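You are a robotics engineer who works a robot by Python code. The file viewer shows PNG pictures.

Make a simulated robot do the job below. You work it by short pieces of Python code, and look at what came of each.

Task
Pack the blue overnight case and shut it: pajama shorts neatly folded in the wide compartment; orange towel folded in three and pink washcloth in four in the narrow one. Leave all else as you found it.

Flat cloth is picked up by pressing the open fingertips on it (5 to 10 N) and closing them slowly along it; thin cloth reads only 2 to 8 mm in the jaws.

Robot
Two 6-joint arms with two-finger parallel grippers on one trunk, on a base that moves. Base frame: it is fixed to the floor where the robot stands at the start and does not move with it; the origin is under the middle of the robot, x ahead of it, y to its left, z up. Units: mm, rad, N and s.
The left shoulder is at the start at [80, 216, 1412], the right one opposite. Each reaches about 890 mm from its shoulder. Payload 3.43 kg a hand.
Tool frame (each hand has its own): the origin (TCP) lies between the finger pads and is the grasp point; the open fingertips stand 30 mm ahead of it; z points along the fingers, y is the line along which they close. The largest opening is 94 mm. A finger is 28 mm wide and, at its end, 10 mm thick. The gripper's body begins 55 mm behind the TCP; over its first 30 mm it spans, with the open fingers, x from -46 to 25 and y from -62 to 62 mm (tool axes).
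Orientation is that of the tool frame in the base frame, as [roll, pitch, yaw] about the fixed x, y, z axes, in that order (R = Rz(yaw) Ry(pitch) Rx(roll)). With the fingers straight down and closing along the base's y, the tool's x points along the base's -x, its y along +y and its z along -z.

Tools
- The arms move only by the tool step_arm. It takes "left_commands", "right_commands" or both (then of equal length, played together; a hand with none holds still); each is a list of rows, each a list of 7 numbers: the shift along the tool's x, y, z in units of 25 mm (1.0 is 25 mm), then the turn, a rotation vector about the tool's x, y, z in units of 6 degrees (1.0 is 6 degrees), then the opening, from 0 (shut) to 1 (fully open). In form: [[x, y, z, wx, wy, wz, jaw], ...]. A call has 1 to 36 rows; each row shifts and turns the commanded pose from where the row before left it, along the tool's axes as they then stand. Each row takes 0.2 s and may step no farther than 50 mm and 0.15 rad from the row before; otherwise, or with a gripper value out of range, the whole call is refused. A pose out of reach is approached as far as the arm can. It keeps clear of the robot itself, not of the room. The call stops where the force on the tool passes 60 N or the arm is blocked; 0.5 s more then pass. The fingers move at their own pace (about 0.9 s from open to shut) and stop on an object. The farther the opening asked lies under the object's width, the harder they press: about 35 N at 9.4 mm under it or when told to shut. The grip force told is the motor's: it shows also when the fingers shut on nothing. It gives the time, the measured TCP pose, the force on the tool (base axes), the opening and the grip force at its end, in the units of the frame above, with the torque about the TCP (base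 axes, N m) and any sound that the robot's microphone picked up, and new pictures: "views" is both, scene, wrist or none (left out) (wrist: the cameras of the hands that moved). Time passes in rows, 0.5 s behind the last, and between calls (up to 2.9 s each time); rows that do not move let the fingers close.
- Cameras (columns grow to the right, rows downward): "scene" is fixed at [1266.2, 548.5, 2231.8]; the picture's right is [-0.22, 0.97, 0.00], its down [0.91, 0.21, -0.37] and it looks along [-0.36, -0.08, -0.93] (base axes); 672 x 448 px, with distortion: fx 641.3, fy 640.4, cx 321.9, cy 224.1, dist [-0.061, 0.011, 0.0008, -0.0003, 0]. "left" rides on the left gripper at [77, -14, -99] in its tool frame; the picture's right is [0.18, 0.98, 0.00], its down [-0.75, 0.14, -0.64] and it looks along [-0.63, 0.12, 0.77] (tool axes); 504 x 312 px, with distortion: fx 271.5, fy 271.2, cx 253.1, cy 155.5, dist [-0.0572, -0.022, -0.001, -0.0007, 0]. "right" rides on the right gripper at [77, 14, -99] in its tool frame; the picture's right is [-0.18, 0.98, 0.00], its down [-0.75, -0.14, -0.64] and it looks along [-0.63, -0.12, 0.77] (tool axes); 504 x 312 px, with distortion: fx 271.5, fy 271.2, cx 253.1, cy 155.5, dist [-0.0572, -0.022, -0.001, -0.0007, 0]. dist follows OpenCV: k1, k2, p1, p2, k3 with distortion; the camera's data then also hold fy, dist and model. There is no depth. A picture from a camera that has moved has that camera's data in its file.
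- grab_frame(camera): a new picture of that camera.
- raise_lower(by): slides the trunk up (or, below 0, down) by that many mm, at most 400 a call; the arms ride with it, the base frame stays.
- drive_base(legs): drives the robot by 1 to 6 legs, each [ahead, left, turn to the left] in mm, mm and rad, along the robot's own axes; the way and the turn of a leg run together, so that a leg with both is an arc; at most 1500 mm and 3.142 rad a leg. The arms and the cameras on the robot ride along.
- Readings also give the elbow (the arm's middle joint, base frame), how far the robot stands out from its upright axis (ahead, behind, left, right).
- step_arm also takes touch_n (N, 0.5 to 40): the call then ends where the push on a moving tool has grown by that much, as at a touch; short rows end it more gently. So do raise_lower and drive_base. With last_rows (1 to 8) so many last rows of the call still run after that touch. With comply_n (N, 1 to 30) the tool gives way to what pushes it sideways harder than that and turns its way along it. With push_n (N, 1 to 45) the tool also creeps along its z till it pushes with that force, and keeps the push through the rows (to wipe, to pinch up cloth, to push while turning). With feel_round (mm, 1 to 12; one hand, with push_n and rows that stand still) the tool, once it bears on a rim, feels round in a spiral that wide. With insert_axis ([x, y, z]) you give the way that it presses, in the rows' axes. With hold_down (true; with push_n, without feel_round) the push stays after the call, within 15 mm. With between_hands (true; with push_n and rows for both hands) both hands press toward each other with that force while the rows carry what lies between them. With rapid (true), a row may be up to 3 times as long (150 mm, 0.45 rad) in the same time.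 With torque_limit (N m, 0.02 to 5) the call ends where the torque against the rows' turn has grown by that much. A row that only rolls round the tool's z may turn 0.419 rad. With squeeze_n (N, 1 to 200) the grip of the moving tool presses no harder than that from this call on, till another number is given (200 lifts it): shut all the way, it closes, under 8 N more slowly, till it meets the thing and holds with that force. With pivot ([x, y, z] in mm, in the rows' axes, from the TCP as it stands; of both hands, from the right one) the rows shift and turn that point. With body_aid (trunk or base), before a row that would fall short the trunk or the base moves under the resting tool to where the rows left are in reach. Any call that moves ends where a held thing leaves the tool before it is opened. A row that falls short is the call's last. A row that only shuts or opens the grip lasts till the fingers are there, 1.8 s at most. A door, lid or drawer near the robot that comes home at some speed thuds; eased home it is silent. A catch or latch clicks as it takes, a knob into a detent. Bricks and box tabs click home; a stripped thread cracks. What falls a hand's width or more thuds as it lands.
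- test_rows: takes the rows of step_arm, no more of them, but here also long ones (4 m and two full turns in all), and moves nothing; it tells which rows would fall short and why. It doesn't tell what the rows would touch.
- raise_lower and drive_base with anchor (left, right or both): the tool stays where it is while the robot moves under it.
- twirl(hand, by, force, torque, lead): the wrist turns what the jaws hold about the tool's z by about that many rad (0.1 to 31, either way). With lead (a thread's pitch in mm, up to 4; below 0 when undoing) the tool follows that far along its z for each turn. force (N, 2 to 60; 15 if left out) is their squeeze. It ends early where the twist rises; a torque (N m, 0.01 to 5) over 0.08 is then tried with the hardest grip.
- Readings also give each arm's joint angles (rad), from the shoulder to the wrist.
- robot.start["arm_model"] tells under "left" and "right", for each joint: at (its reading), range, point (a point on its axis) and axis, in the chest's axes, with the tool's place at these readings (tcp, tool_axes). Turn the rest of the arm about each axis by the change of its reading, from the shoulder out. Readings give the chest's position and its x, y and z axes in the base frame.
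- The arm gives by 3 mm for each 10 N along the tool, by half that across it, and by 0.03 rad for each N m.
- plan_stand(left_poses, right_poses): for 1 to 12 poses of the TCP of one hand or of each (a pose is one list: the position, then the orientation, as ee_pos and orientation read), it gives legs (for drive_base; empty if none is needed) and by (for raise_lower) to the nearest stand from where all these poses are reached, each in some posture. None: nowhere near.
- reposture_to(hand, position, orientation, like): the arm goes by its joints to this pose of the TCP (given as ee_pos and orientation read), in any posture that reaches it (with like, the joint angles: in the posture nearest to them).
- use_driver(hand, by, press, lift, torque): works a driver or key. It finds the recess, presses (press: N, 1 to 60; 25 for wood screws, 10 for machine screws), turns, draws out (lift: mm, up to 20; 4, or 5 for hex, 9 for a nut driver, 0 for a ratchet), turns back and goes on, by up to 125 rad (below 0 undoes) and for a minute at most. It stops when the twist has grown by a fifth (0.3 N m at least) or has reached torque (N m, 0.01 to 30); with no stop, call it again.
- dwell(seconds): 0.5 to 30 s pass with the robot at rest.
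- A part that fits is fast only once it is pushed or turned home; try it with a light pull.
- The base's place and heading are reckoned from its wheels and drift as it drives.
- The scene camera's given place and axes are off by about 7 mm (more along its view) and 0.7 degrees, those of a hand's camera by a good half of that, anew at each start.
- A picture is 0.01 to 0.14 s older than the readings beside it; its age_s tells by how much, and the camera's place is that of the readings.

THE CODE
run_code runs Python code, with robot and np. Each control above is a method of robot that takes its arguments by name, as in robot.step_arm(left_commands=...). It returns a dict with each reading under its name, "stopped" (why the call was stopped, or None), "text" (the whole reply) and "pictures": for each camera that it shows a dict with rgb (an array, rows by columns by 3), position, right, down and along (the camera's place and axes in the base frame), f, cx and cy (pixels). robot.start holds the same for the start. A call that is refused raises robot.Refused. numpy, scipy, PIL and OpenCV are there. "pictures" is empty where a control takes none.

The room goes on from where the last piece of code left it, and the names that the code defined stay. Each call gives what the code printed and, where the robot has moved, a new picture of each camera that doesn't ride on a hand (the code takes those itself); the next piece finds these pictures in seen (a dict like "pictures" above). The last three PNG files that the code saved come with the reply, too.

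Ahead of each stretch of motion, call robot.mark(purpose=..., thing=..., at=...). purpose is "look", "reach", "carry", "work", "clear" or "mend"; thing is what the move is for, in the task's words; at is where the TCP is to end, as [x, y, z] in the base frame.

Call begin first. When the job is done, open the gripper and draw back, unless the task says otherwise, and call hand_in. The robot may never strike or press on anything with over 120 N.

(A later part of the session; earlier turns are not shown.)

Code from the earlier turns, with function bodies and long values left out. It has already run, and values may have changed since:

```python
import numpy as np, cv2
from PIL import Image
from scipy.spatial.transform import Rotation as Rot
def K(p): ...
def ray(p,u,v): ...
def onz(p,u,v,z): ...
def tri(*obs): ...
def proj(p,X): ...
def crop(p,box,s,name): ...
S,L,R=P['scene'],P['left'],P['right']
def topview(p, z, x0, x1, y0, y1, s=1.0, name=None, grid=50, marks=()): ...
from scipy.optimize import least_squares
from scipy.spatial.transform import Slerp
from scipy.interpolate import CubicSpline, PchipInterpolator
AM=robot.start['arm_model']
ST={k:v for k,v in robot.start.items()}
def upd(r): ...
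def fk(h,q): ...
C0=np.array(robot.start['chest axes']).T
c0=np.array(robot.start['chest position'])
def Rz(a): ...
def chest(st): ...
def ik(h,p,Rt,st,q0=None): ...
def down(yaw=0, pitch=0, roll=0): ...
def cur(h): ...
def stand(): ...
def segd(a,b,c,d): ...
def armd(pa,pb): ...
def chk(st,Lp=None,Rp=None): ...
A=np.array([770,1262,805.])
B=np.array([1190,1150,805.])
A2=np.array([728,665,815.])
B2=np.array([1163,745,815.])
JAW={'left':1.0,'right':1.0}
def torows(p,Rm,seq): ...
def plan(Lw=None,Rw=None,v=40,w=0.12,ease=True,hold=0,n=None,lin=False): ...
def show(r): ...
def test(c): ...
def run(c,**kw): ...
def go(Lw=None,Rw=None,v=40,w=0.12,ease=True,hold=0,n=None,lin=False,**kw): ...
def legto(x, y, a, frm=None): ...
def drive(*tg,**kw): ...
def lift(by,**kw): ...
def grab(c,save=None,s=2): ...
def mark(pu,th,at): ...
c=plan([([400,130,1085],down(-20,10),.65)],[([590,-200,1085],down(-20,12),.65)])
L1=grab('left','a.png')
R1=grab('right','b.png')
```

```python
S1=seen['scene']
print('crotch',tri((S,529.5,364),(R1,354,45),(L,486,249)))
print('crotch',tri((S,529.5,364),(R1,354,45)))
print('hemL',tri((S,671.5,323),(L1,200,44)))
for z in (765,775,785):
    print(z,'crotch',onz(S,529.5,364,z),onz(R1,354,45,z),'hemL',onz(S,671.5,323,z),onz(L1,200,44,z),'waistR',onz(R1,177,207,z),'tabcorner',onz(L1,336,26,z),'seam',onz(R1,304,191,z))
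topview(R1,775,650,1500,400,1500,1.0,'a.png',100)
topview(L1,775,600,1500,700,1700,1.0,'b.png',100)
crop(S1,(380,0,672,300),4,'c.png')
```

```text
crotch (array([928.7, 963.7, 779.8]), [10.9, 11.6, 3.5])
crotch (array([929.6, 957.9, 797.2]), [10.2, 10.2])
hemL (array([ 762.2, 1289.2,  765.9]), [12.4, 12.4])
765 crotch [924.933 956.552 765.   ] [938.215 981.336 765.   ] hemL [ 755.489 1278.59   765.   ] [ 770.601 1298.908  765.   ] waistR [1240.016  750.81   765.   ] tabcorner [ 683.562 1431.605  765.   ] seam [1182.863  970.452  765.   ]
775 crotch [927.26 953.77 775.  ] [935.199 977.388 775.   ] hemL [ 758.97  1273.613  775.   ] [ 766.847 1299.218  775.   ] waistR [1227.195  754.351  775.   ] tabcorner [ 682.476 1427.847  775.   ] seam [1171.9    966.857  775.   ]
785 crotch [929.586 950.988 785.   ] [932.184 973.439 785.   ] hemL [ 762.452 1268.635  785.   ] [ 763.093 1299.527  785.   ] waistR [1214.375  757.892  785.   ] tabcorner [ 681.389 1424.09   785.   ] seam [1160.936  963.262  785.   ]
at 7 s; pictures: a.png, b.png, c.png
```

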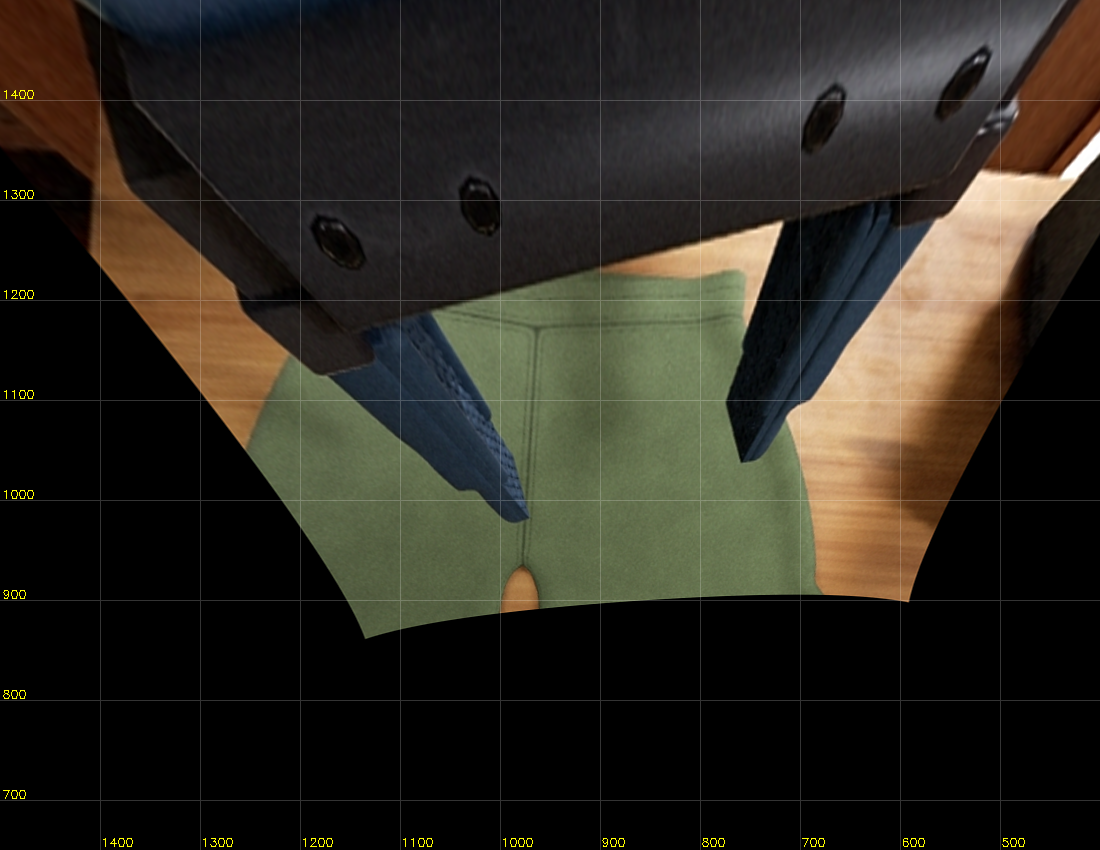

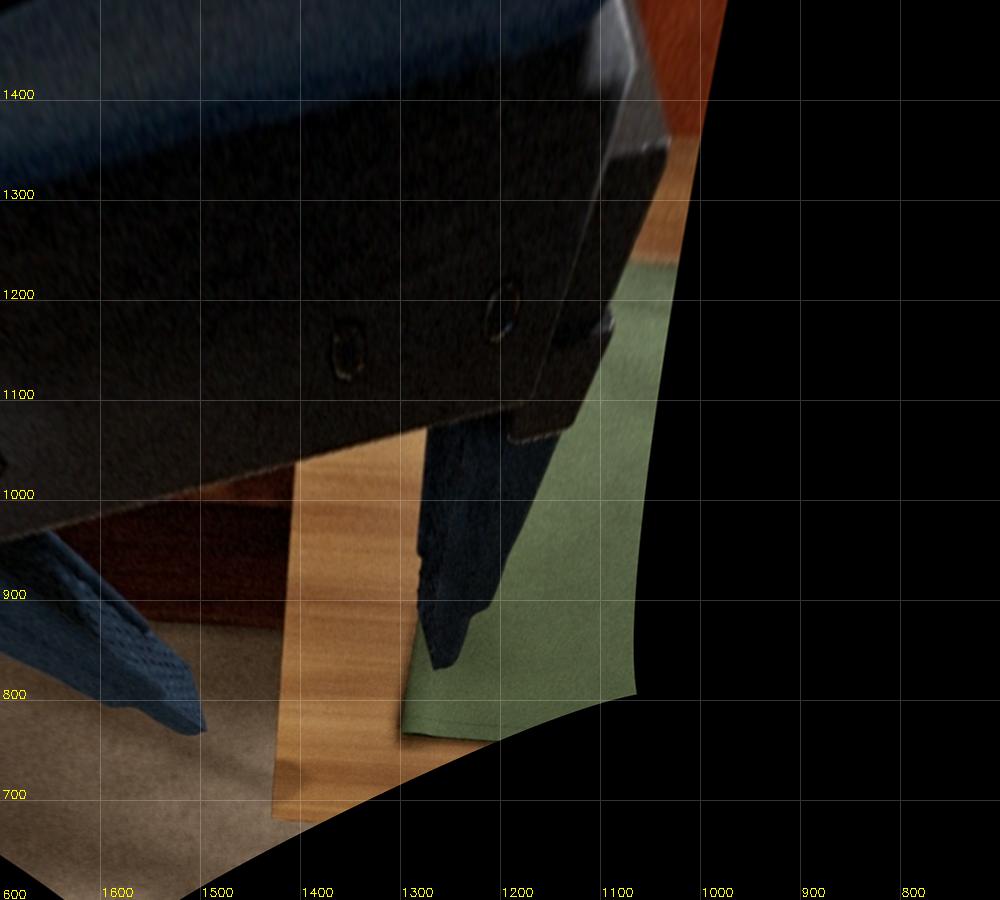

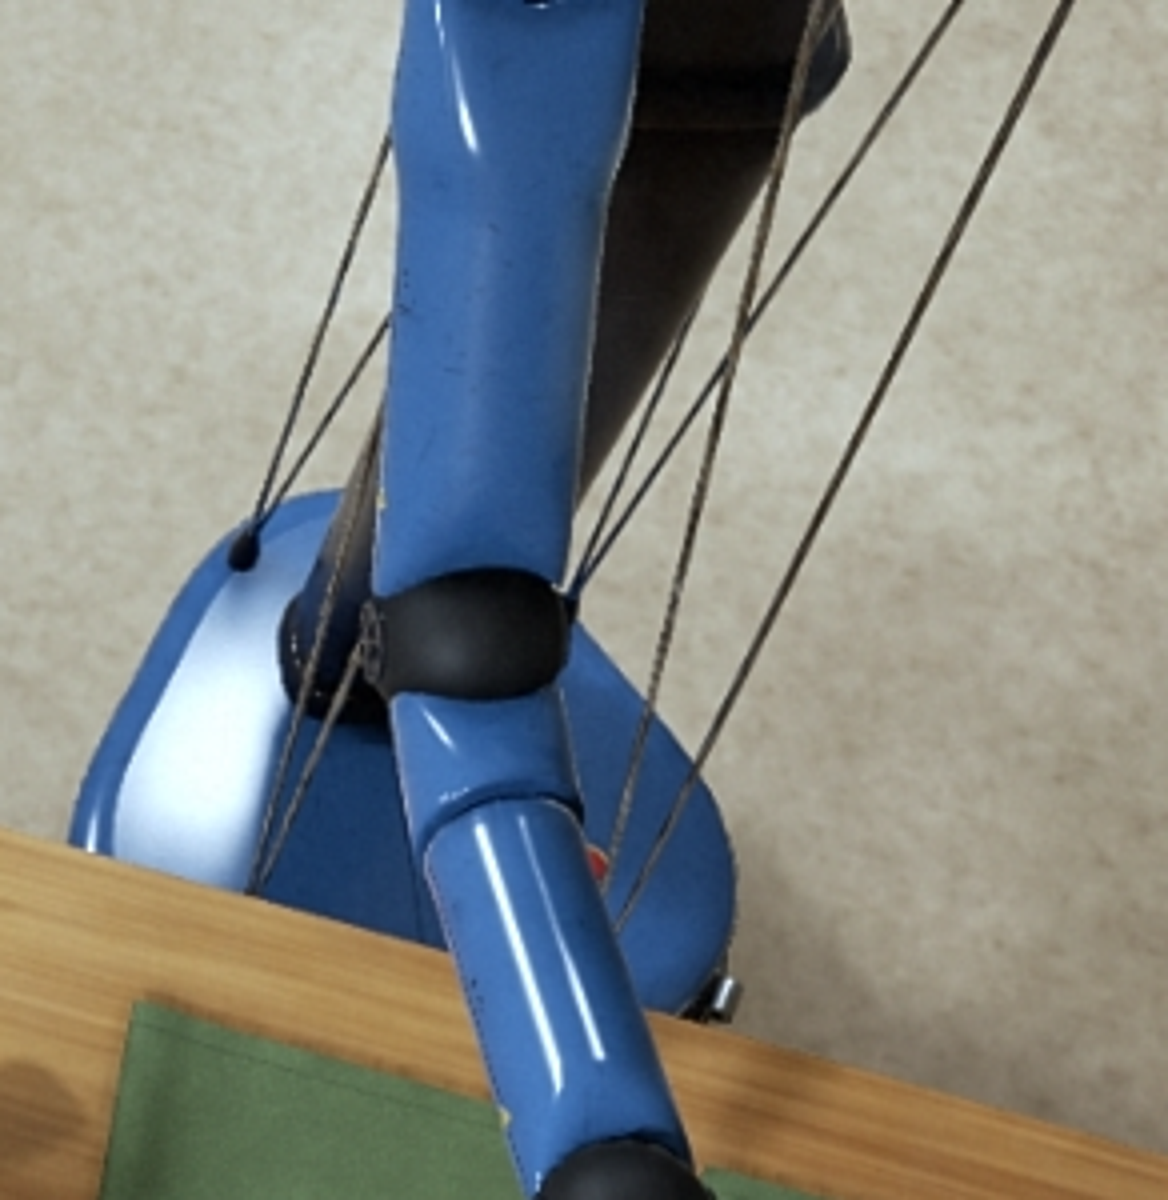

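```python
def edge_w(x,y): return (x-(580+ (y-0)*0.0705))*np.cos(.07)
s=stand()
for y in (300,600,800,1000,1150):
  for x in (1150,1200,1250,1300,1350):
    r=robot.plan_stand(right_poses=[[x,y,1000 if y<500 else 800,np.pi,0,np.pi]])
    l=r.get('legs')
    if l:
        f=s[:3]
        for g in l:
            d=Rz(f[2])[:2,:2]@np.array(g[:2]);f=[f[0]+d[0],f[1]+d[1],f[2]+g[2]]
        print(x,y,l,r.get('by'),np.round(f,2),'w %.0f'%edge_w(f[0],f[1]))
    else: print(x,y,l)
```

```text
1150 300 [[75.0, -375.0, 0.0], [0.0, 0.0, 0.524]] 0.0 [451.95 554.26   0.8 ] w -167
1200 300 [[75.0, -375.0, 0.0], [0.0, 0.0, 0.524]] 0.0 [451.95 554.26   0.8 ] w -167
1250 300 [[75.0, -375.0, 0.0], [0.0, 0.0, 0.524]] -100.0 [451.95 554.26   0.8 ] w -167
1300 300 None
1350 300 None
1150 600 [[150.0, -150.0, 0.0], [0.0, 0.0, 0.262]] -200.0 [463.98 791.13   0.53] w -171
1200 600 [[150.0, -150.0, 0.0], [0.0, 0.0, 0.524]] -200.0 [463.98 791.13   0.8 ] w -171
1250 600 [[150.0, -150.0, 0.0], [0.0, 0.0, 0.262]] -300.0 [463.98 791.13   0.53] w -171
1300 600 [[150.0, -150.0, 0.0], [0.0, 0.0, 0.524]] -300.0 [463.98 791.13   0.8 ] w -171
1350 600 None
1150 800 [[225.0, 75.0, 0.0], [0.0, 0.0, 0.262]] -200.0 [ 476.01 1027.99    0.53] w -176
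1200 800 [[150.0, -150.0, 0.0], [0.0, 0.0, 1.047]] -200.0 [463.98 791.13   1.32] w -171
1250 800 [[150.0, -75.0, 0.0], [0.0, 0.0, 0.524]] -300.0 [443.9  863.39   0.8 ] w -196
1300 800 [[225.0, 0.0, 0.0], [0.0, 0.0, 1.047]] -300.0 [496.09 955.73   1.32] w -151
1350 800 None
1150 1000 [[225.0, 75.0, 0.0], [0.0, 0.0, 0.262]] -200.0 [ 476.01 1027.99    0.53] w -176
1200 1000 [[225.0, 75.0, 0.0], [0.0, 0.0, 0.524]] -200.0 [ 476.01 1027.99    0.8 ] w -176
1250 1000 [[225.0, 0.0, 0.0], [0.0, 0.0, 1.047]] -200.0 [496.09 955.73   1.32] w -151
1300 1000 [[225.0, 75.0, 0.0], [0.0, 0.0, 0.524]] -300.0 [ 476.01 1027.99    0.8 ] w -176
1350 1000 [[900.0, 525.0, 0.0]] -200.0 [1005.91 1642.27    0.27] w 309
1150 1150 [[225.0, 150.0, 0.0], [0.0, 0.0, 0.524]] -200.0 [ 455.93 1100.26    0.8 ] w -201
1200 1150 [[225.0, 0.0, 0.0], [0.0, 0.0, 1.047]] -200.0 [496.09 955.73   1.32] w -151
1250 1150 [[900.0, 525.0, 0.0]] 0.0 [1005.91 1642.27    0.27] w 309
1300 1150 [[900.0, 525.0, 0.0]] 0.0 [1005.91 1642.27    0.27] w 309
1350 1150 [[900.0, 525.0, 0.0]] 0.0 [1005.91 1642.27    0.27] w 309
at 7 s; pictures: scene
```

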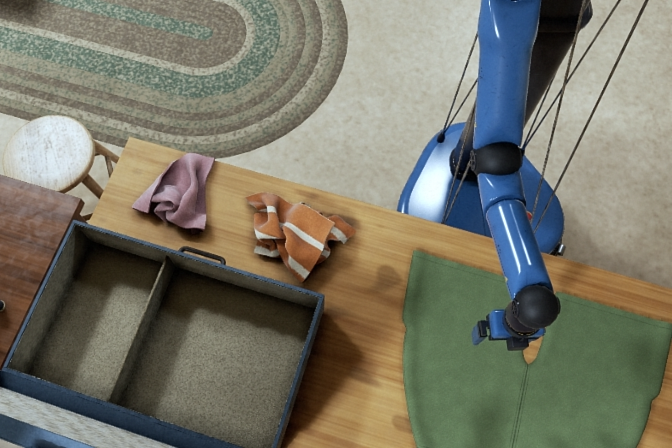

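```python
TY=-4.0
def xe(y,w): return 580+y*0.0705+w/np.cos(.07)
A=np.array([790,1262,805.]);B=np.array([1225,1135,805.]);A2=np.array([745,715,815.]);B2=np.array([1198,805,815.])
for hd in (35,45):
  for zc in(1290,):
    print(hd,zc)
    chk([xe(950,-160),950,np.radians(hd),zc],(A,down(TY)),(B,down(TY)))
    for y in (600,650):
        chk([xe(y,-160),y,np.radians(hd),zc],(A2,down(TY,0,30)),(B2,down(TY,0,30)))
def rel(pose,frm,to):
    # pose wanted at stand frm -> same pose relative to the robot at stand to
    Rr=Rz(to[2]-frm[2]);p=Rr@(np.array(pose[0])-[frm[0],frm[1],frm[3]])+[to[0],to[1],to[3]]
    return (p,Rr@pose[1])+tuple(pose[2:])
st1=[xe(950,-160),950,np.radians(40),1292]
a=rel((A+[-10,0,80],down(TY,14),.55),st1,stand());b=rel((B+[-15,0,80],down(TY,0),.55),st1,stand())
print(a[0],b[0]);chk(stand(),a,b)
c=plan([a],[b]);test(c)
```

```text
35 1290
   left err 0.0 [-0.37  0.07  0.    1.87 -0.   -1.94 -0.31] elbow [ 490. 1188.  929.]
   right err 5.8 [ 0.09  1.05  0.    0.22 -0.   -1.25  0.59] elbow [ 965.  985. 1141.]
   gap 350
   left err 14.1 [-1.17  0.09  0.    1.77 -0.53 -2.01  0.28] elbow [463. 785. 931.]
   right err 0.0 [ 0.2   0.75  0.    0.77  0.48 -1.29  0.4 ] elbow [ 902.  578. 1047.]
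   gap 175
   left err 21.5 [-1.28  0.15  0.    1.68 -0.51 -2.01  0.4 ] elbow [479. 816. 935.]
   right err 0.0 [ 0.28  0.65  0.    0.95  0.49 -1.4   0.36] elbow [ 890.  600. 1022.]
   gap 152
45 1290
   left err 0.0 [-0.53  0.18  0.    1.73 -0.   -1.91 -0.32] elbow [ 488. 1184.  938.]
   right err 0.0 [ 0.3   0.79  0.    0.74 -0.   -1.53  0.56] elbow [ 946.  987. 1059.]
   gap 320
   left err 3.0 [-1.27  0.19  0.    1.67 -0.53 -2.01  0.22] elbow [457. 761. 939.]
   right err 0.0 [ 0.42  0.61  0.    1.02  0.48 -1.41  0.41] elbow [ 893.  589. 1012.]
   gap 142
   left err 9.7 [-1.38  0.24  0.    1.59 -0.51 -2.01  0.33] elbow [470. 792. 945.]
   right err 0.0 [ 0.5   0.54  0.    1.14  0.49 -1.49  0.36] elbow [884. 614. 996.]
   gap 128
[ 675.606 1057.917 1005.2  ] [1014.363  764.195 1005.2  ]
   left err 0.0 [-0.4   0.05  0.    2.14  0.09 -1.96 -0.32] elbow [ 354. 1117. 1050.]
   right err 0.0 [ 0.18  0.79  0.    0.98 -0.   -1.77  0.59] elbow [ 697.  735. 1183.]
   gap 345
TEST 10 rows: left hand would fall short: row 2 (row 2: joint 5 at its end (1 is at the shoulder); short by 18.0 mm and 0.052 rad; another posture of the arm reaches the last pose; with body_aid the robot looks for a place from which the rows are in reach)
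at 7 s; pictures: scene
```

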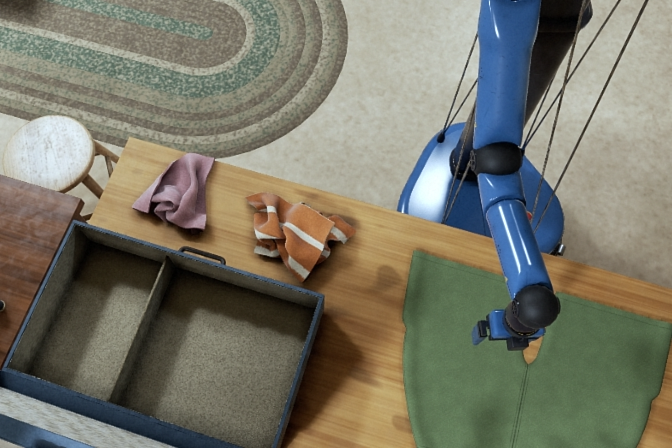

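```python
def ok(c):
    r=robot.test_rows(**c);t=r['text']
    if 'short' in t: print('TEST FAIL',len(next(iter(c.values()))),'rows:',t);return False
    return True
def go(Lw=None,Rw=None,v=40,w=0.12,ease=True,hold=0,n=None,lin=False,force=False,**kw):
    c=plan(Lw,Rw,v,w,ease,hold,n,lin)
    if not ok(c) and not force: raise RuntimeError('would fall short')
    return run(c,**kw)
a=rel((A+[-10,0,75],down(TY,17),.55),st1,stand())
pl,Rl=cur('left');pr,Rr=cur('right')
a1=(pl*.8+a[0]*.2+[0,0,-8],down(8,12),.9);b1=(pr*.8+b[0]*.2,down(7,0),.9)
mark('reach','pajama shorts',A)
go([a1,a],[b1,b])
drive((st1[0]-8,st1[1]-8,40))
lift(-120)
L2=grab('left','a.png');R2=grab('right','b.png')
```

```text
left: [676.5, 1060.0, 1000.3] o[-3.14, 0.297, 2.644] F[0.0, 1.6, 2.1] w50.7 g0.1
right: [1015.7, 766.5, 1006.3] o[-3.14, -0.002, 2.642] F[-1.5, -1.4, -3.0] w51.3 g0.1
stand [279.4, 895.7, 0.271] chest z 1412.1 t 10.0 stopped: None
  | left joints allow a turn about the tool's z of: [2.618, -3.316]
  | right joints allow a turn about the tool's z of: [2.269, -3.491]
left: [764.3, 1258.6, 1000.7] o[-3.14, 0.297, 3.077] F[-0.8, 1.6, 1.2] w50.7 g0.1
right: [1195.0, 1133.6, 1007.0] o[-3.14, 0.0, 3.074] F[0.1, -2.0, -1.5] w51.3 g0.1
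stand [472.4, 938.2, 0.708] chest z 1412.3 t 12.7 stopped: None
left: [765.7, 1259.3, 880.4] o[-3.14, 0.297, 3.077] F[1.0, 1.9, 0.7] w50.7 g0.0
right: [1196.5, 1134.2, 886.6] o[-3.14, -0.002, 3.074] F[-0.6, -1.7, 0.7] w51.3 g0.1
stand [472.6, 938.2, 0.708] chest z 1293.0 t 14.7 stopped: None
at 15 s; pictures: scene, a.png, b.png
```

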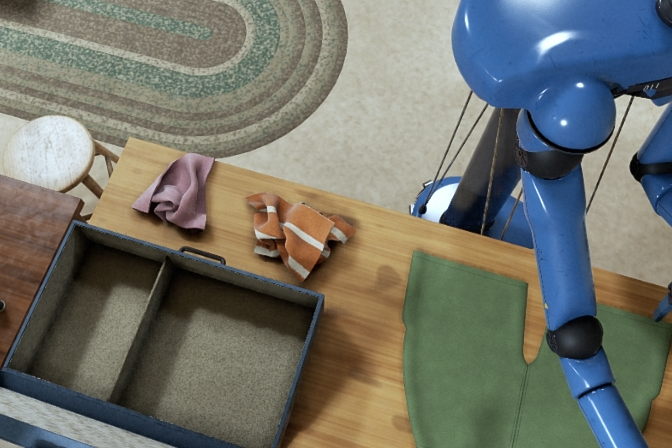

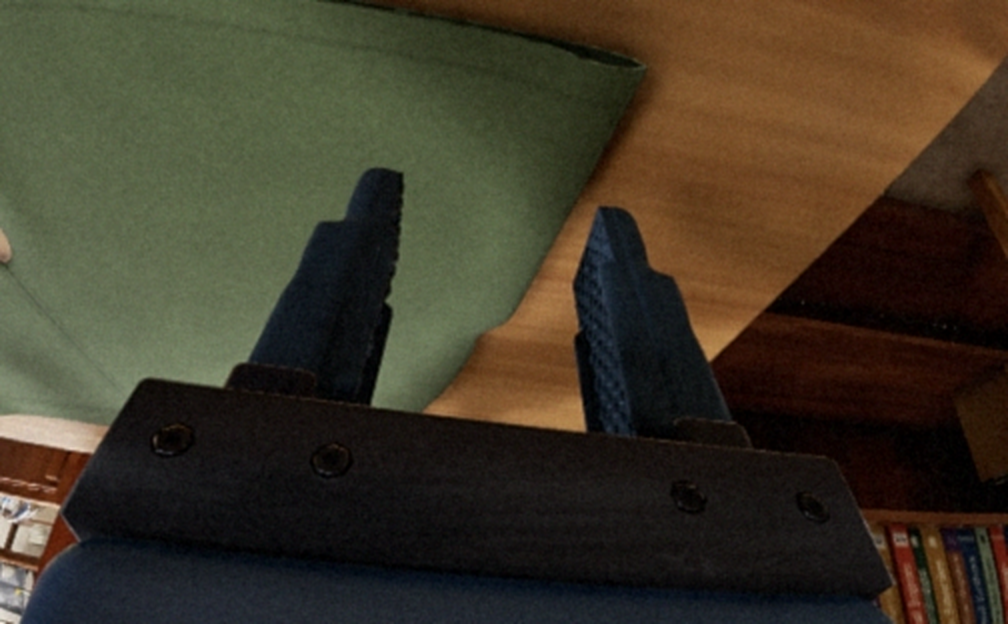

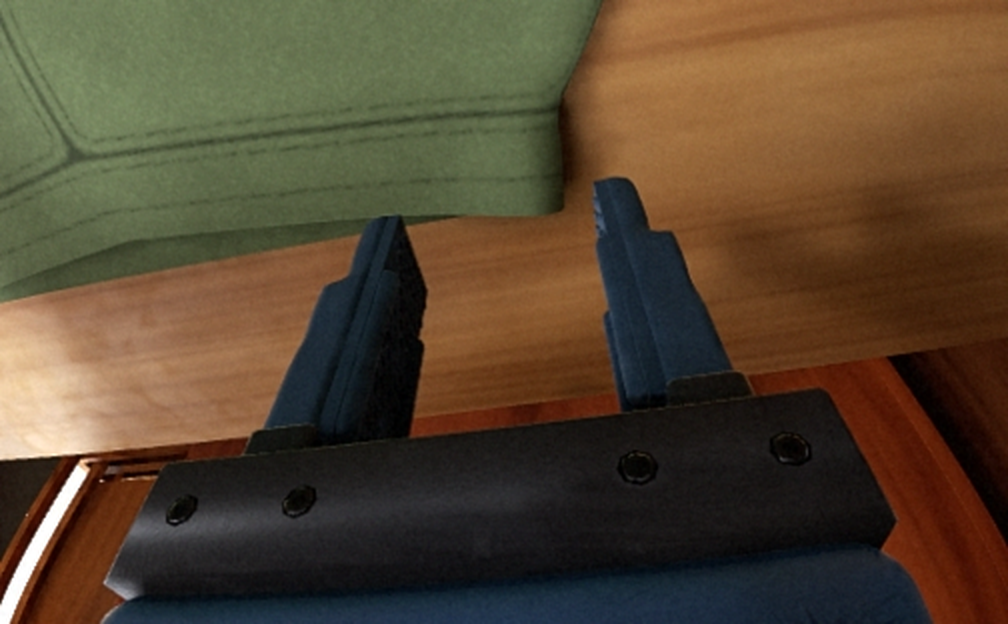

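```python
print('hemL',tri((L1,200,44),(L2,323,33.5)))
print('seam',tri((R1,304,191),(R2,36.5,78)))
print('crotch',tri((R1,354,45),(L2,4,131),(L,486,249)))
for z in (770,778,785):
    print(z,'hem',onz(L2,323,33.5,z),'waist',onz(R2,282,105,z),'band',onz(R2,281,53,z),'seam',onz(R2,36.5,78,z),onz(R1,304,191,z))
topview(L2,780,700,1100,1000,1450,2,'a.png',50)
topview(R2,780,1050,1400,850,1350,2,'b.png',50)
```

```text
hemL (array([ 763. , 1299.9,  783.3]), [0.8, 0.8])
seam (array([1159. ,  962.4,  787.2]), [0.3, 0.3])
crotch (array([931.5, 972.2, 777.8]), [4.5, 3.1, 3.7])
770 hem [ 769.99  1304.163  770.   ] waist [1246.111 1148.558  770.   ] band [1199.556 1156.722  770.   ] seam [1162.488  945.534  770.   ] [1177.382  968.654  770.   ]
778 hem [ 765.265 1301.841  778.   ] waist [1241.52  1148.758  778.   ] band [1196.678 1156.622  778.   ] seam [1160.976  953.209  778.   ] [1168.611  965.778  778.   ]
785 hem [ 761.131 1299.81   785.   ] waist [1237.503 1148.934  785.   ] band [1194.161 1156.534  785.   ] seam [1159.652  959.924  785.   ] [1160.936  963.262  785.   ]
at 15 s; pictures: a.png, b.png
```

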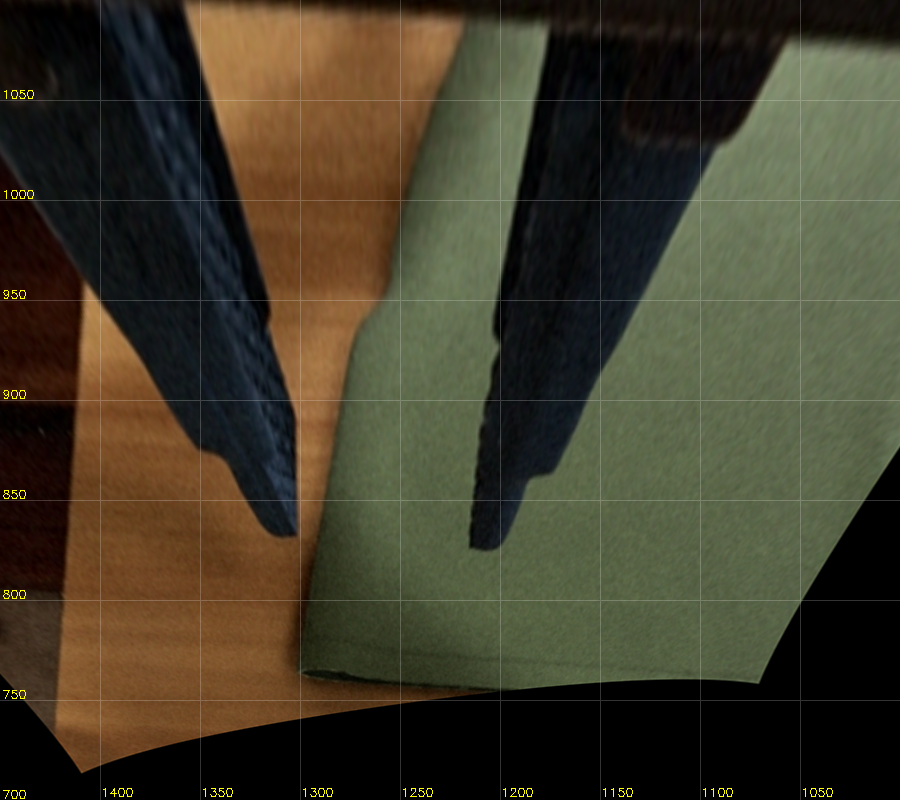

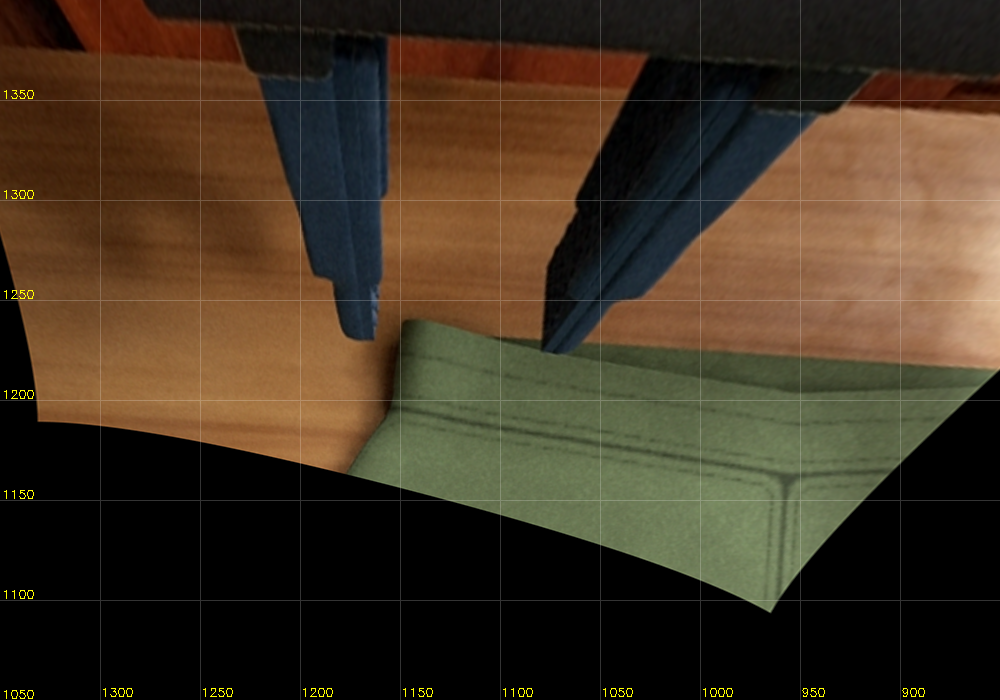

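```python
A=np.array([787,1267,824.]);B=np.array([1213,1123,828.])
mark('reach','pajama shorts',A-[0,0,14])
go([(A,down(-8))],[(B,down(-7))],v=25,w=.08)
def still(h,n,j=None): return [[0,0,0,0,0,0,JAW[h] if j is None else j]]*n
r=run(dict(left_commands=still('left',4),right_commands=still('right',4)),push_n=7)
L3=grab('left','a.png');R3=grab('right','b.png')
```

```text
left: [786.4, 1266.7, 823.7] o[-3.14, 0.002, 3.002] F[-0.6, 0.9, 0.9] w50.7 g0.1
right: [1212.9, 1122.8, 827.7] o[-3.138, -0.002, 3.021] F[-1.1, -1.3, 0.1] w51.3 g0.0
stand [472.5, 938.2, 0.708] chest z 1292.9 t 16.4 stopped: None
  | left joints allow a turn about the tool's z of: [2.443, -3.316]
  | right joints allow a turn about the tool's z of: [2.269, -3.491]
left: [786.6, 1266.9, 814.9] o[-3.14, 0.002, 3.002] F[0.3, 1.4, 0.3] w50.7 g0.1
right: [1212.9, 1122.9, 816.4] o[-3.138, -0.002, 3.021] F[-1.7, -2.2, 0.4] w51.3 g0.2
stand [472.6, 938.2, 0.708] chest z 1292.9 t 17.7 stopped: None
  | left_mean force: [-0.36, 1.21, 0.11]
  | right_mean force: [-1.07, -1.76, 0.26]
  | left joints allow a turn about the tool's z of: [2.443, -3.316]
  | right joints allow a turn about the tool's z of: [2.269, -3.491]
at 18 s; pictures: scene, a.png, b.png
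```

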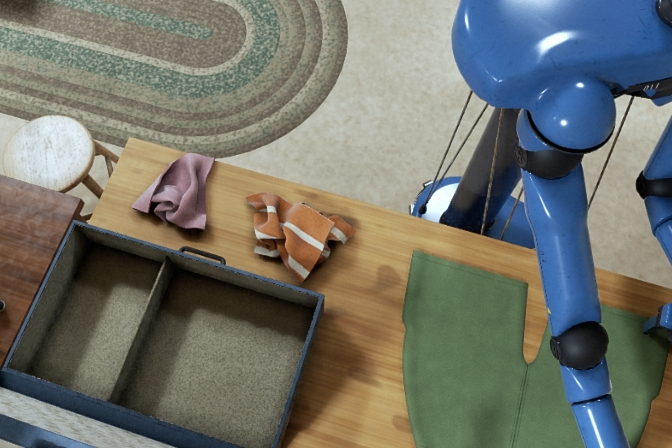

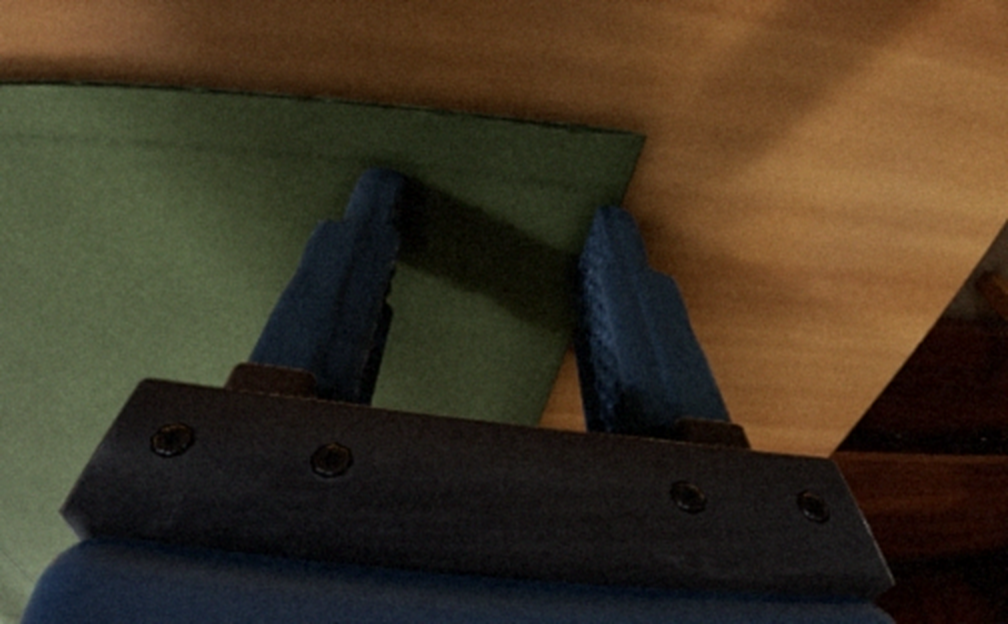

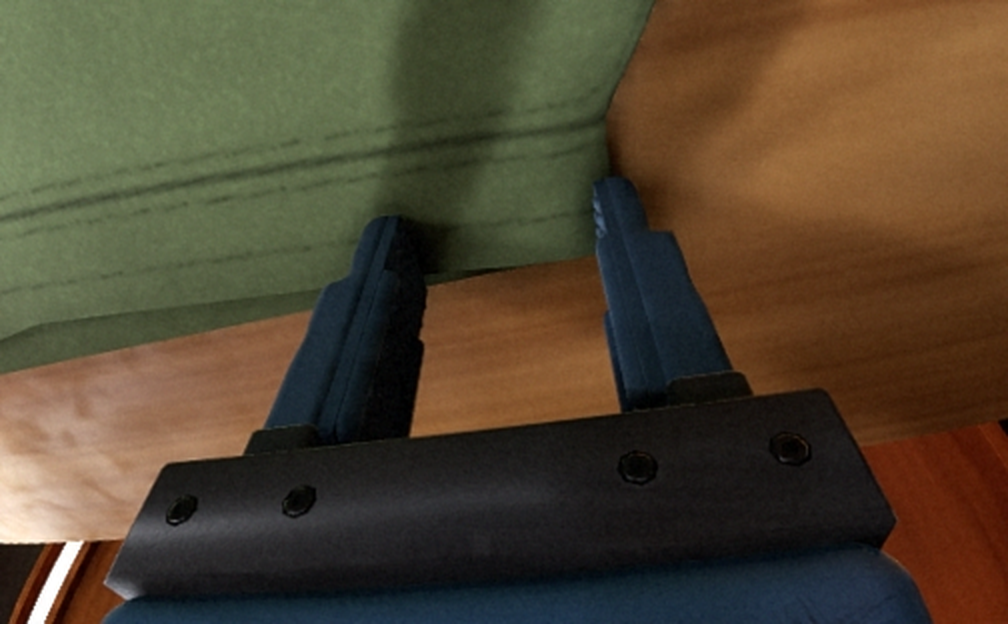

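```python
rr=still('right',7);rr=[list(x) for x in rr];rr[0][0]=5/25;rr[0][1]=-3/25
r=run(dict(left_commands=still('left',7),right_commands=rr),push_n=7)
L3=grab('left','a.png');R3=grab('right','b.png')
```

```text
left: [786.8, 1267.0, 812.4] o[-3.14, 0.005, 3.002] F[-0.1, 1.7, 6.5] w50.5 g0.1
right: [1207.6, 1120.4, 813.2] o[-3.138, 0.002, 3.021] F[0.4, -1.6, 5.8] w51.1 g0.1
stand [472.5, 938.2, 0.708] chest z 1292.9 t 19.5 stopped: None
  | left_mean force: [0.68, 1.83, 6.06]
  | right_mean force: [-0.3, -1.73, 5.71]
  | left joints allow a turn about the tool's z of: [2.443, -3.316]
  | right joints allow a turn about the tool's z of: [2.269, -3.491]
at 20 s; pictures: scene, a.png, b.png
```

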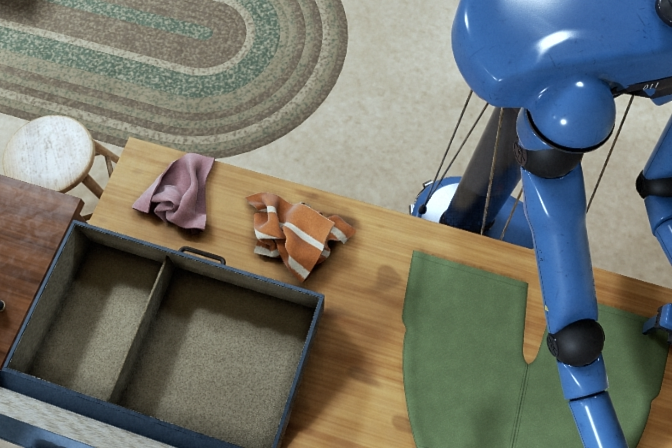

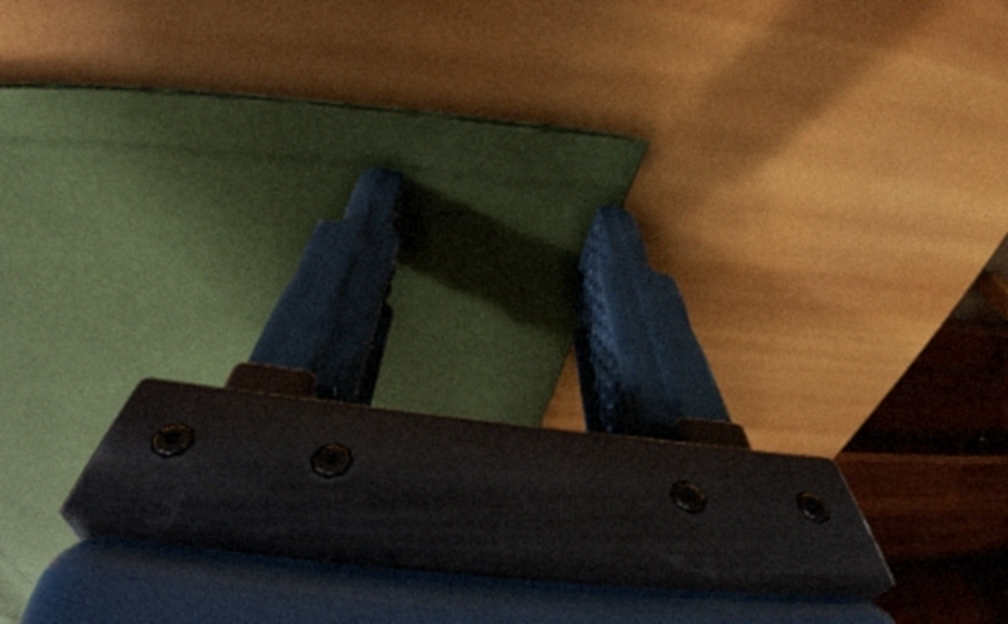

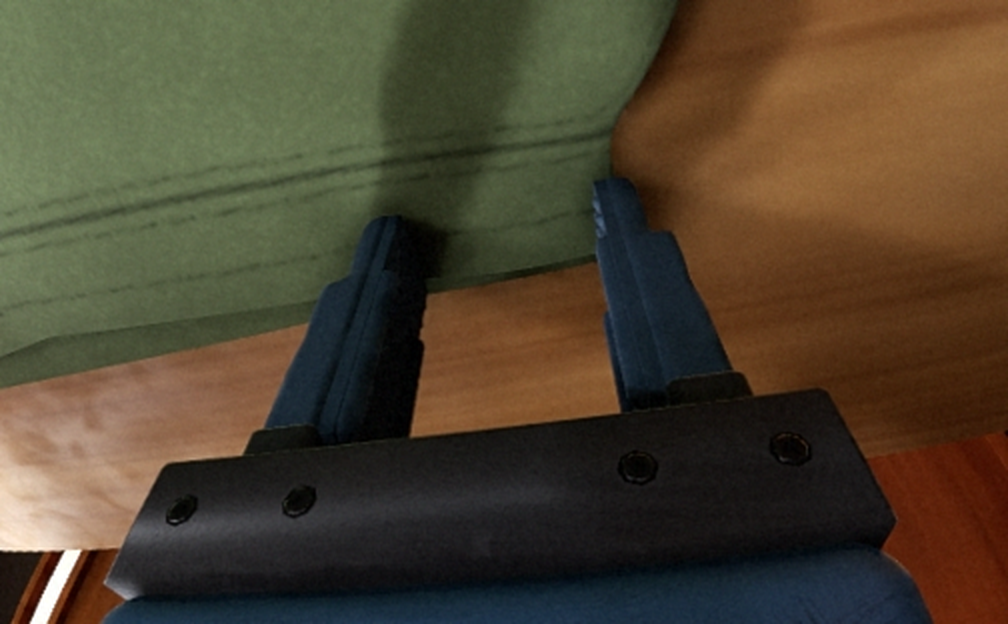

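```python
def pinchrows(h,dy,n=7,pre=0,post=2,j0=None):
    j0=JAW[h] if j0 is None else j0
    js=list(np.linspace(j0,0.13,n)[1:])+[0]
    return [[0,0,0,0,0,0,j0]]*pre+[[0,dy/25/n,0,0,0,0,float(j)] for j in js]+[[0,0,0,0,0,0,0]]*post
mark('work','pajama shorts',[784,1245,812])
r=run(dict(left_commands=pinchrows('left',-22),right_commands=pinchrows('right',-22)),push_n=7)
L3=grab('left','a.png');R3=grab('right','b.png')
```

```text
left: [784.3, 1246.2, 813.2] o[3.14, 0.007, 2.999] F[2.7, 2.9, 7.2] w4.6 g10.0
right: [1204.9, 1101.1, 813.8] o[3.133, 0.002, 3.021] F[-3.0, 3.5, 9.3] w8.6 g16.6
stand [472.6, 938.3, 0.708] chest z 1293.0 t 21.5 stopped: None
  | left_mean force: [2.33, 3.28, 8.11]
  | right_mean force: [-2.75, 3.52, 7.5]
  | left joints allow a turn about the tool's z of: [2.618, -3.316]
  | right joints allow a turn about the tool's z of: [2.269, -3.491]
at 22 s; pictures: scene, a.png, b.png
```

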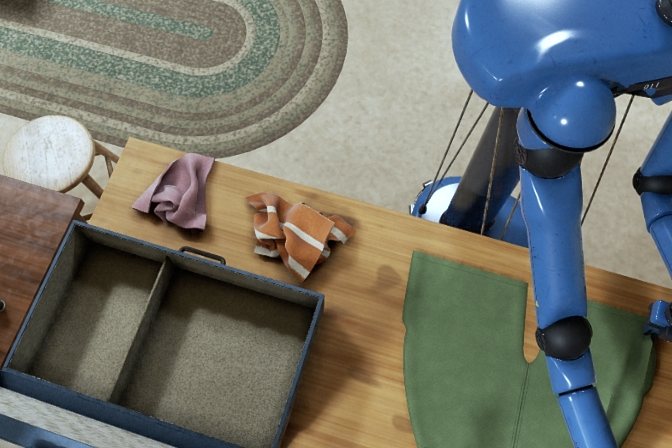

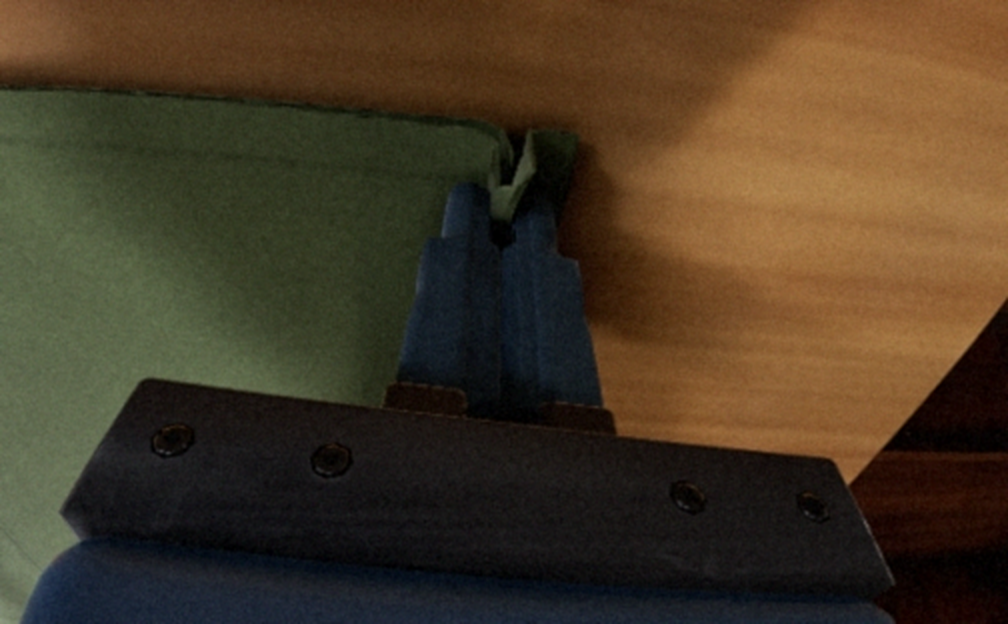

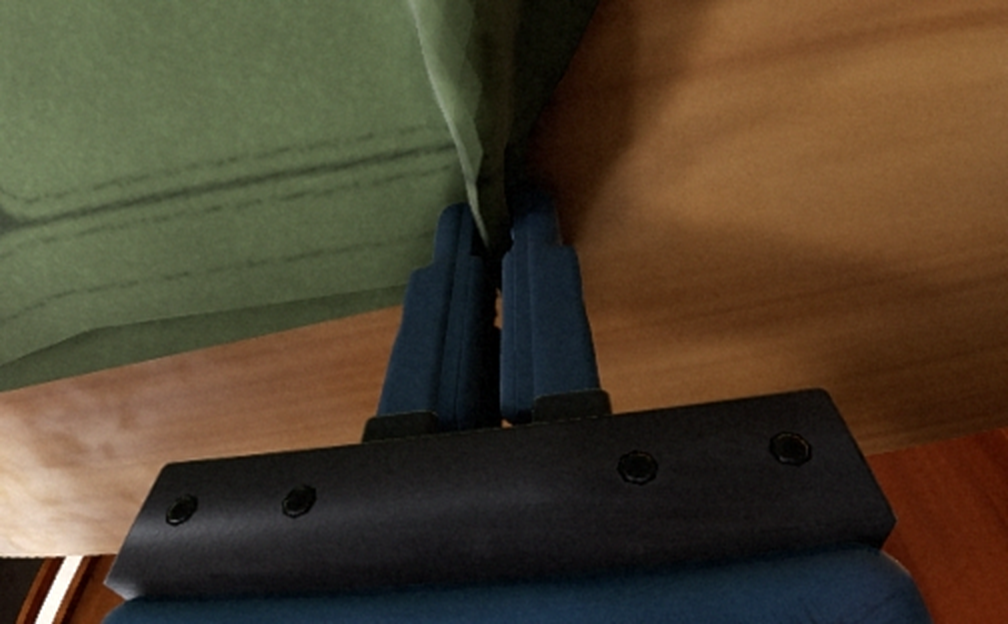

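```python
ZT=780.
O=np.array([741,984,0.]);ew=np.array([1225-741,953-984,0.]);ew/=np.linalg.norm(ew);eu=np.array([-ew[1],ew[0],0])
def tip(w,u,h,Rm): # TCP for fingertip at (w,u,height)
    return O+ew*w+eu*u+[0,0,ZT+h]-30*Rm[:,2]
wA,uA=(cur('left')[0]-O)@ew,(cur('left')[0]-O)@eu;wB,uB=(cur('right')[0]-O)@ew,(cur('right')[0]-O)@eu
print(wA,uA,wB,uB)
for y in (620,660,700):
  for hd in (20,28,36):
    Ra=down(1,10,20);Rb=down(0,0,30)
    print(y,hd);chk([xe(y,-170),y,np.radians(hd),1293],(tip(wA,-uA,10,Ra),Ra),(tip(wB,-uB,12,Rb),Rb))
```

```text
26.45199621164622 264.4315070040238 455.46650815824563 146.5123883708638
620 20
   left err 0.2 [-1.04 -0.03  0.    1.97 -0.42 -2.01  0.57] elbow [474. 834. 928.]
   right err 11.8 [-0.05  1.03  0.    0.22  0.54 -1.05  0.19] elbow [ 905.  574. 1135.]
   gap 225
620 28
   left err 0.0 [-1.12  0.03  0.    1.9  -0.42 -1.98  0.52] elbow [462. 819. 930.]
   right err 0.0 [ 0.11  0.84  0.    0.58  0.51 -1.26  0.26] elbow [ 899.  577. 1078.]
   gap 191
620 36
   left err 0.0 [-1.19  0.09  0.    1.83 -0.42 -1.94  0.46] elbow [451. 804. 934.]
   right err 0.0 [ 0.28  0.69  0.    0.87  0.5  -1.39  0.3 ] elbow [ 888.  582. 1036.]
   gap 166
660 20
   left err 5.3 [-1.13  0.02  0.    1.9  -0.41 -2.01  0.66] elbow [490. 858. 930.]
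   right err 0.0 [ 0.01  1.01  0.    0.24  0.55 -1.13  0.13] elbow [ 913.  594. 1130.]
   gap 220
660 28
   left err 0.0 [-1.2   0.09  0.    1.83 -0.41 -2.    0.61] elbow [479. 842. 934.]
   right err 0.0 [ 0.17  0.74  0.    0.77  0.51 -1.37  0.25] elbow [ 887.  593. 1050.]
   gap 163
660 36
   left err 0.0 [-1.28  0.15  0.    1.76 -0.41 -1.96  0.55] elbow [466. 827. 938.]
   right err 0.0 [ 0.34  0.63  0.    0.98  0.5  -1.46  0.27] elbow [ 880.  601. 1020.]
   gap 146
700 20
   left err 8.6 [-1.21  0.09  0.    1.82 -0.4  -2.01  0.75] elbow [505. 878. 933.]
   right err 0.0 [ 0.07  0.83  0.    0.62  0.52 -1.32  0.18] elbow [ 888.  605. 1073.]
   gap 175
700 28
   left err 1.4 [-1.28  0.16  0.    1.74 -0.4  -2.01  0.69] elbow [494. 861. 939.]
   right err 0.0 [ 0.23  0.68  0.    0.89  0.51 -1.45  0.22] elbow [ 879.  612. 1032.]
   gap 144
700 36
   left err 0.0 [-1.36  0.21  0.    1.67 -0.4  -1.98  0.64] elbow [480. 847. 944.]
   right err 0.0 [ 0.41  0.58  0.    1.07  0.51 -1.53  0.23] elbow [ 874.  622. 1008.]
   gap 130
at 22 s; pictures: none, as the robot has not moved
```

```python
s0=stand()
s1=[s0[0]-240*eu[0],s0[1]-240*eu[1],s0[2],s0[3]];print(s1,edge_w(s1[0],s1[1]))
Ra1=down(-6,14,0);Rb1=down(-5,0,10)
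a1=(tip(wA+2,175,95,Ra1),Ra1);b1=(tip(wB-2,120,62,Rb1),Rb1)
chk(s0,a1,b1)
for pit,ro in((20,20),(20,10),(25,10),(15,0)):
    Ra=down(1,pit,ro);Rb=down(0,0,30)
    a=(tip(wA,-uA,10,Ra),Ra);b=(tip(wB,-uB,12,Rb),Rb)
    print(pit,ro);chk(s1,a,b)
    print(ok(plan([a1,rel(a,s1,s0)],[b1,rel(b,s1,s0)])))
```

```text
[np.float64(457.2595329476461), np.float64(698.790772472926), 0.708, 1293.0] -171.58397578002342
   left err 0.2 [-0.68  0.07  0.    2.19  0.03 -2.01 -0.11] elbow [ 454. 1156.  932.]
   right err 0.0 [ 0.33  0.65  0.    1.2   0.16 -1.76  0.5 ] elbow [ 904.  918. 1024.]
   gap 288
20 20
   left err 0.0 [-1.46  0.16  0.    1.71 -0.51 -1.84  0.68] elbow [446. 851. 939.]
   right err 0.0 [ 0.51  0.54  0.    1.13  0.51 -1.56  0.22] elbow [ 873.  629. 1000.]
   gap 161
TEST FAIL 11 rows: left hand would fall short: row 3, 7, 8, 9, 10, 11 (row 3: joint 5 at its end (1 is at the shoulder); short by 22.0 mm and 0.035 rad; no clear posture reaches the last pose from here; it does with the base -141.0 mm ahead and -141.0 to the left; with body_aid the robot looks for a place from which the rows are in reach)
False
20 10
   left err 0.0 [-1.39  0.09  0.    1.84 -0.36 -1.75  0.63] elbow [430. 872. 933.]
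   right err 0.0 [ 0.51  0.54  0.    1.13  0.51 -1.56  0.22] elbow [ 873.  629. 1000.]
   gap 169
TEST FAIL 11 rows: left hand would fall short: row 3, 8, 9, 10, 11 (row 3: joint 5 at its end (1 is at the shoulder); short by 21.0 mm and 0.035 rad; no clear posture reaches the last pose from here; it does with the base -200.0 mm ahead and 0.0 to the left; with body_aid the robot looks for a place from which the rows are in reach)
False
25 10
   left err 0.0 [-1.42  0.04  0.    1.86 -0.42 -1.68  0.68] elbow [417. 880. 931.]
   right err 0.0 [ 0.51  0.54  0.    1.13  0.51 -1.56  0.22] elbow [ 873.  629. 1000.]
   gap 187
TEST FAIL 11 rows: left hand would fall short: row 3, 8, 9, 10, 11 (row 3: joint 5 at its end (1 is at the shoulder); short by 21.0 mm and 0.035 rad; no clear posture reaches the last pose from here; it does with the base -200.0 mm ahead and 0.0 to the left; with body_aid the robot looks for a place from which the rows are in reach)
False
15 0
   left err 0.0 [-1.27  0.07  0.    1.89 -0.14 -1.73  0.54] elbow [429. 882. 932.]
   right err 0.0 [ 0.51  0.54  0.    1.13  0.51 -1.56  0.22] elbow [ 873.  629. 1000.]
   gap 171
TEST FAIL 11 rows: left hand would fall short: row 3, 8, 9, 10, 11 (row 3: joint 5 at its end (1 is at the shoulder); short by 21.0 mm and 0.035 rad; no clear posture reaches the last pose from here; it does with the base -71.0 mm ahead and -71.0 to the left; it does with the tool turned by [-0.506, -0.017, -0.14] rad about the base axes; with body_aid the robot looks for a place from which the rows are in reach)
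False
at 22 s; pictures: scene
```

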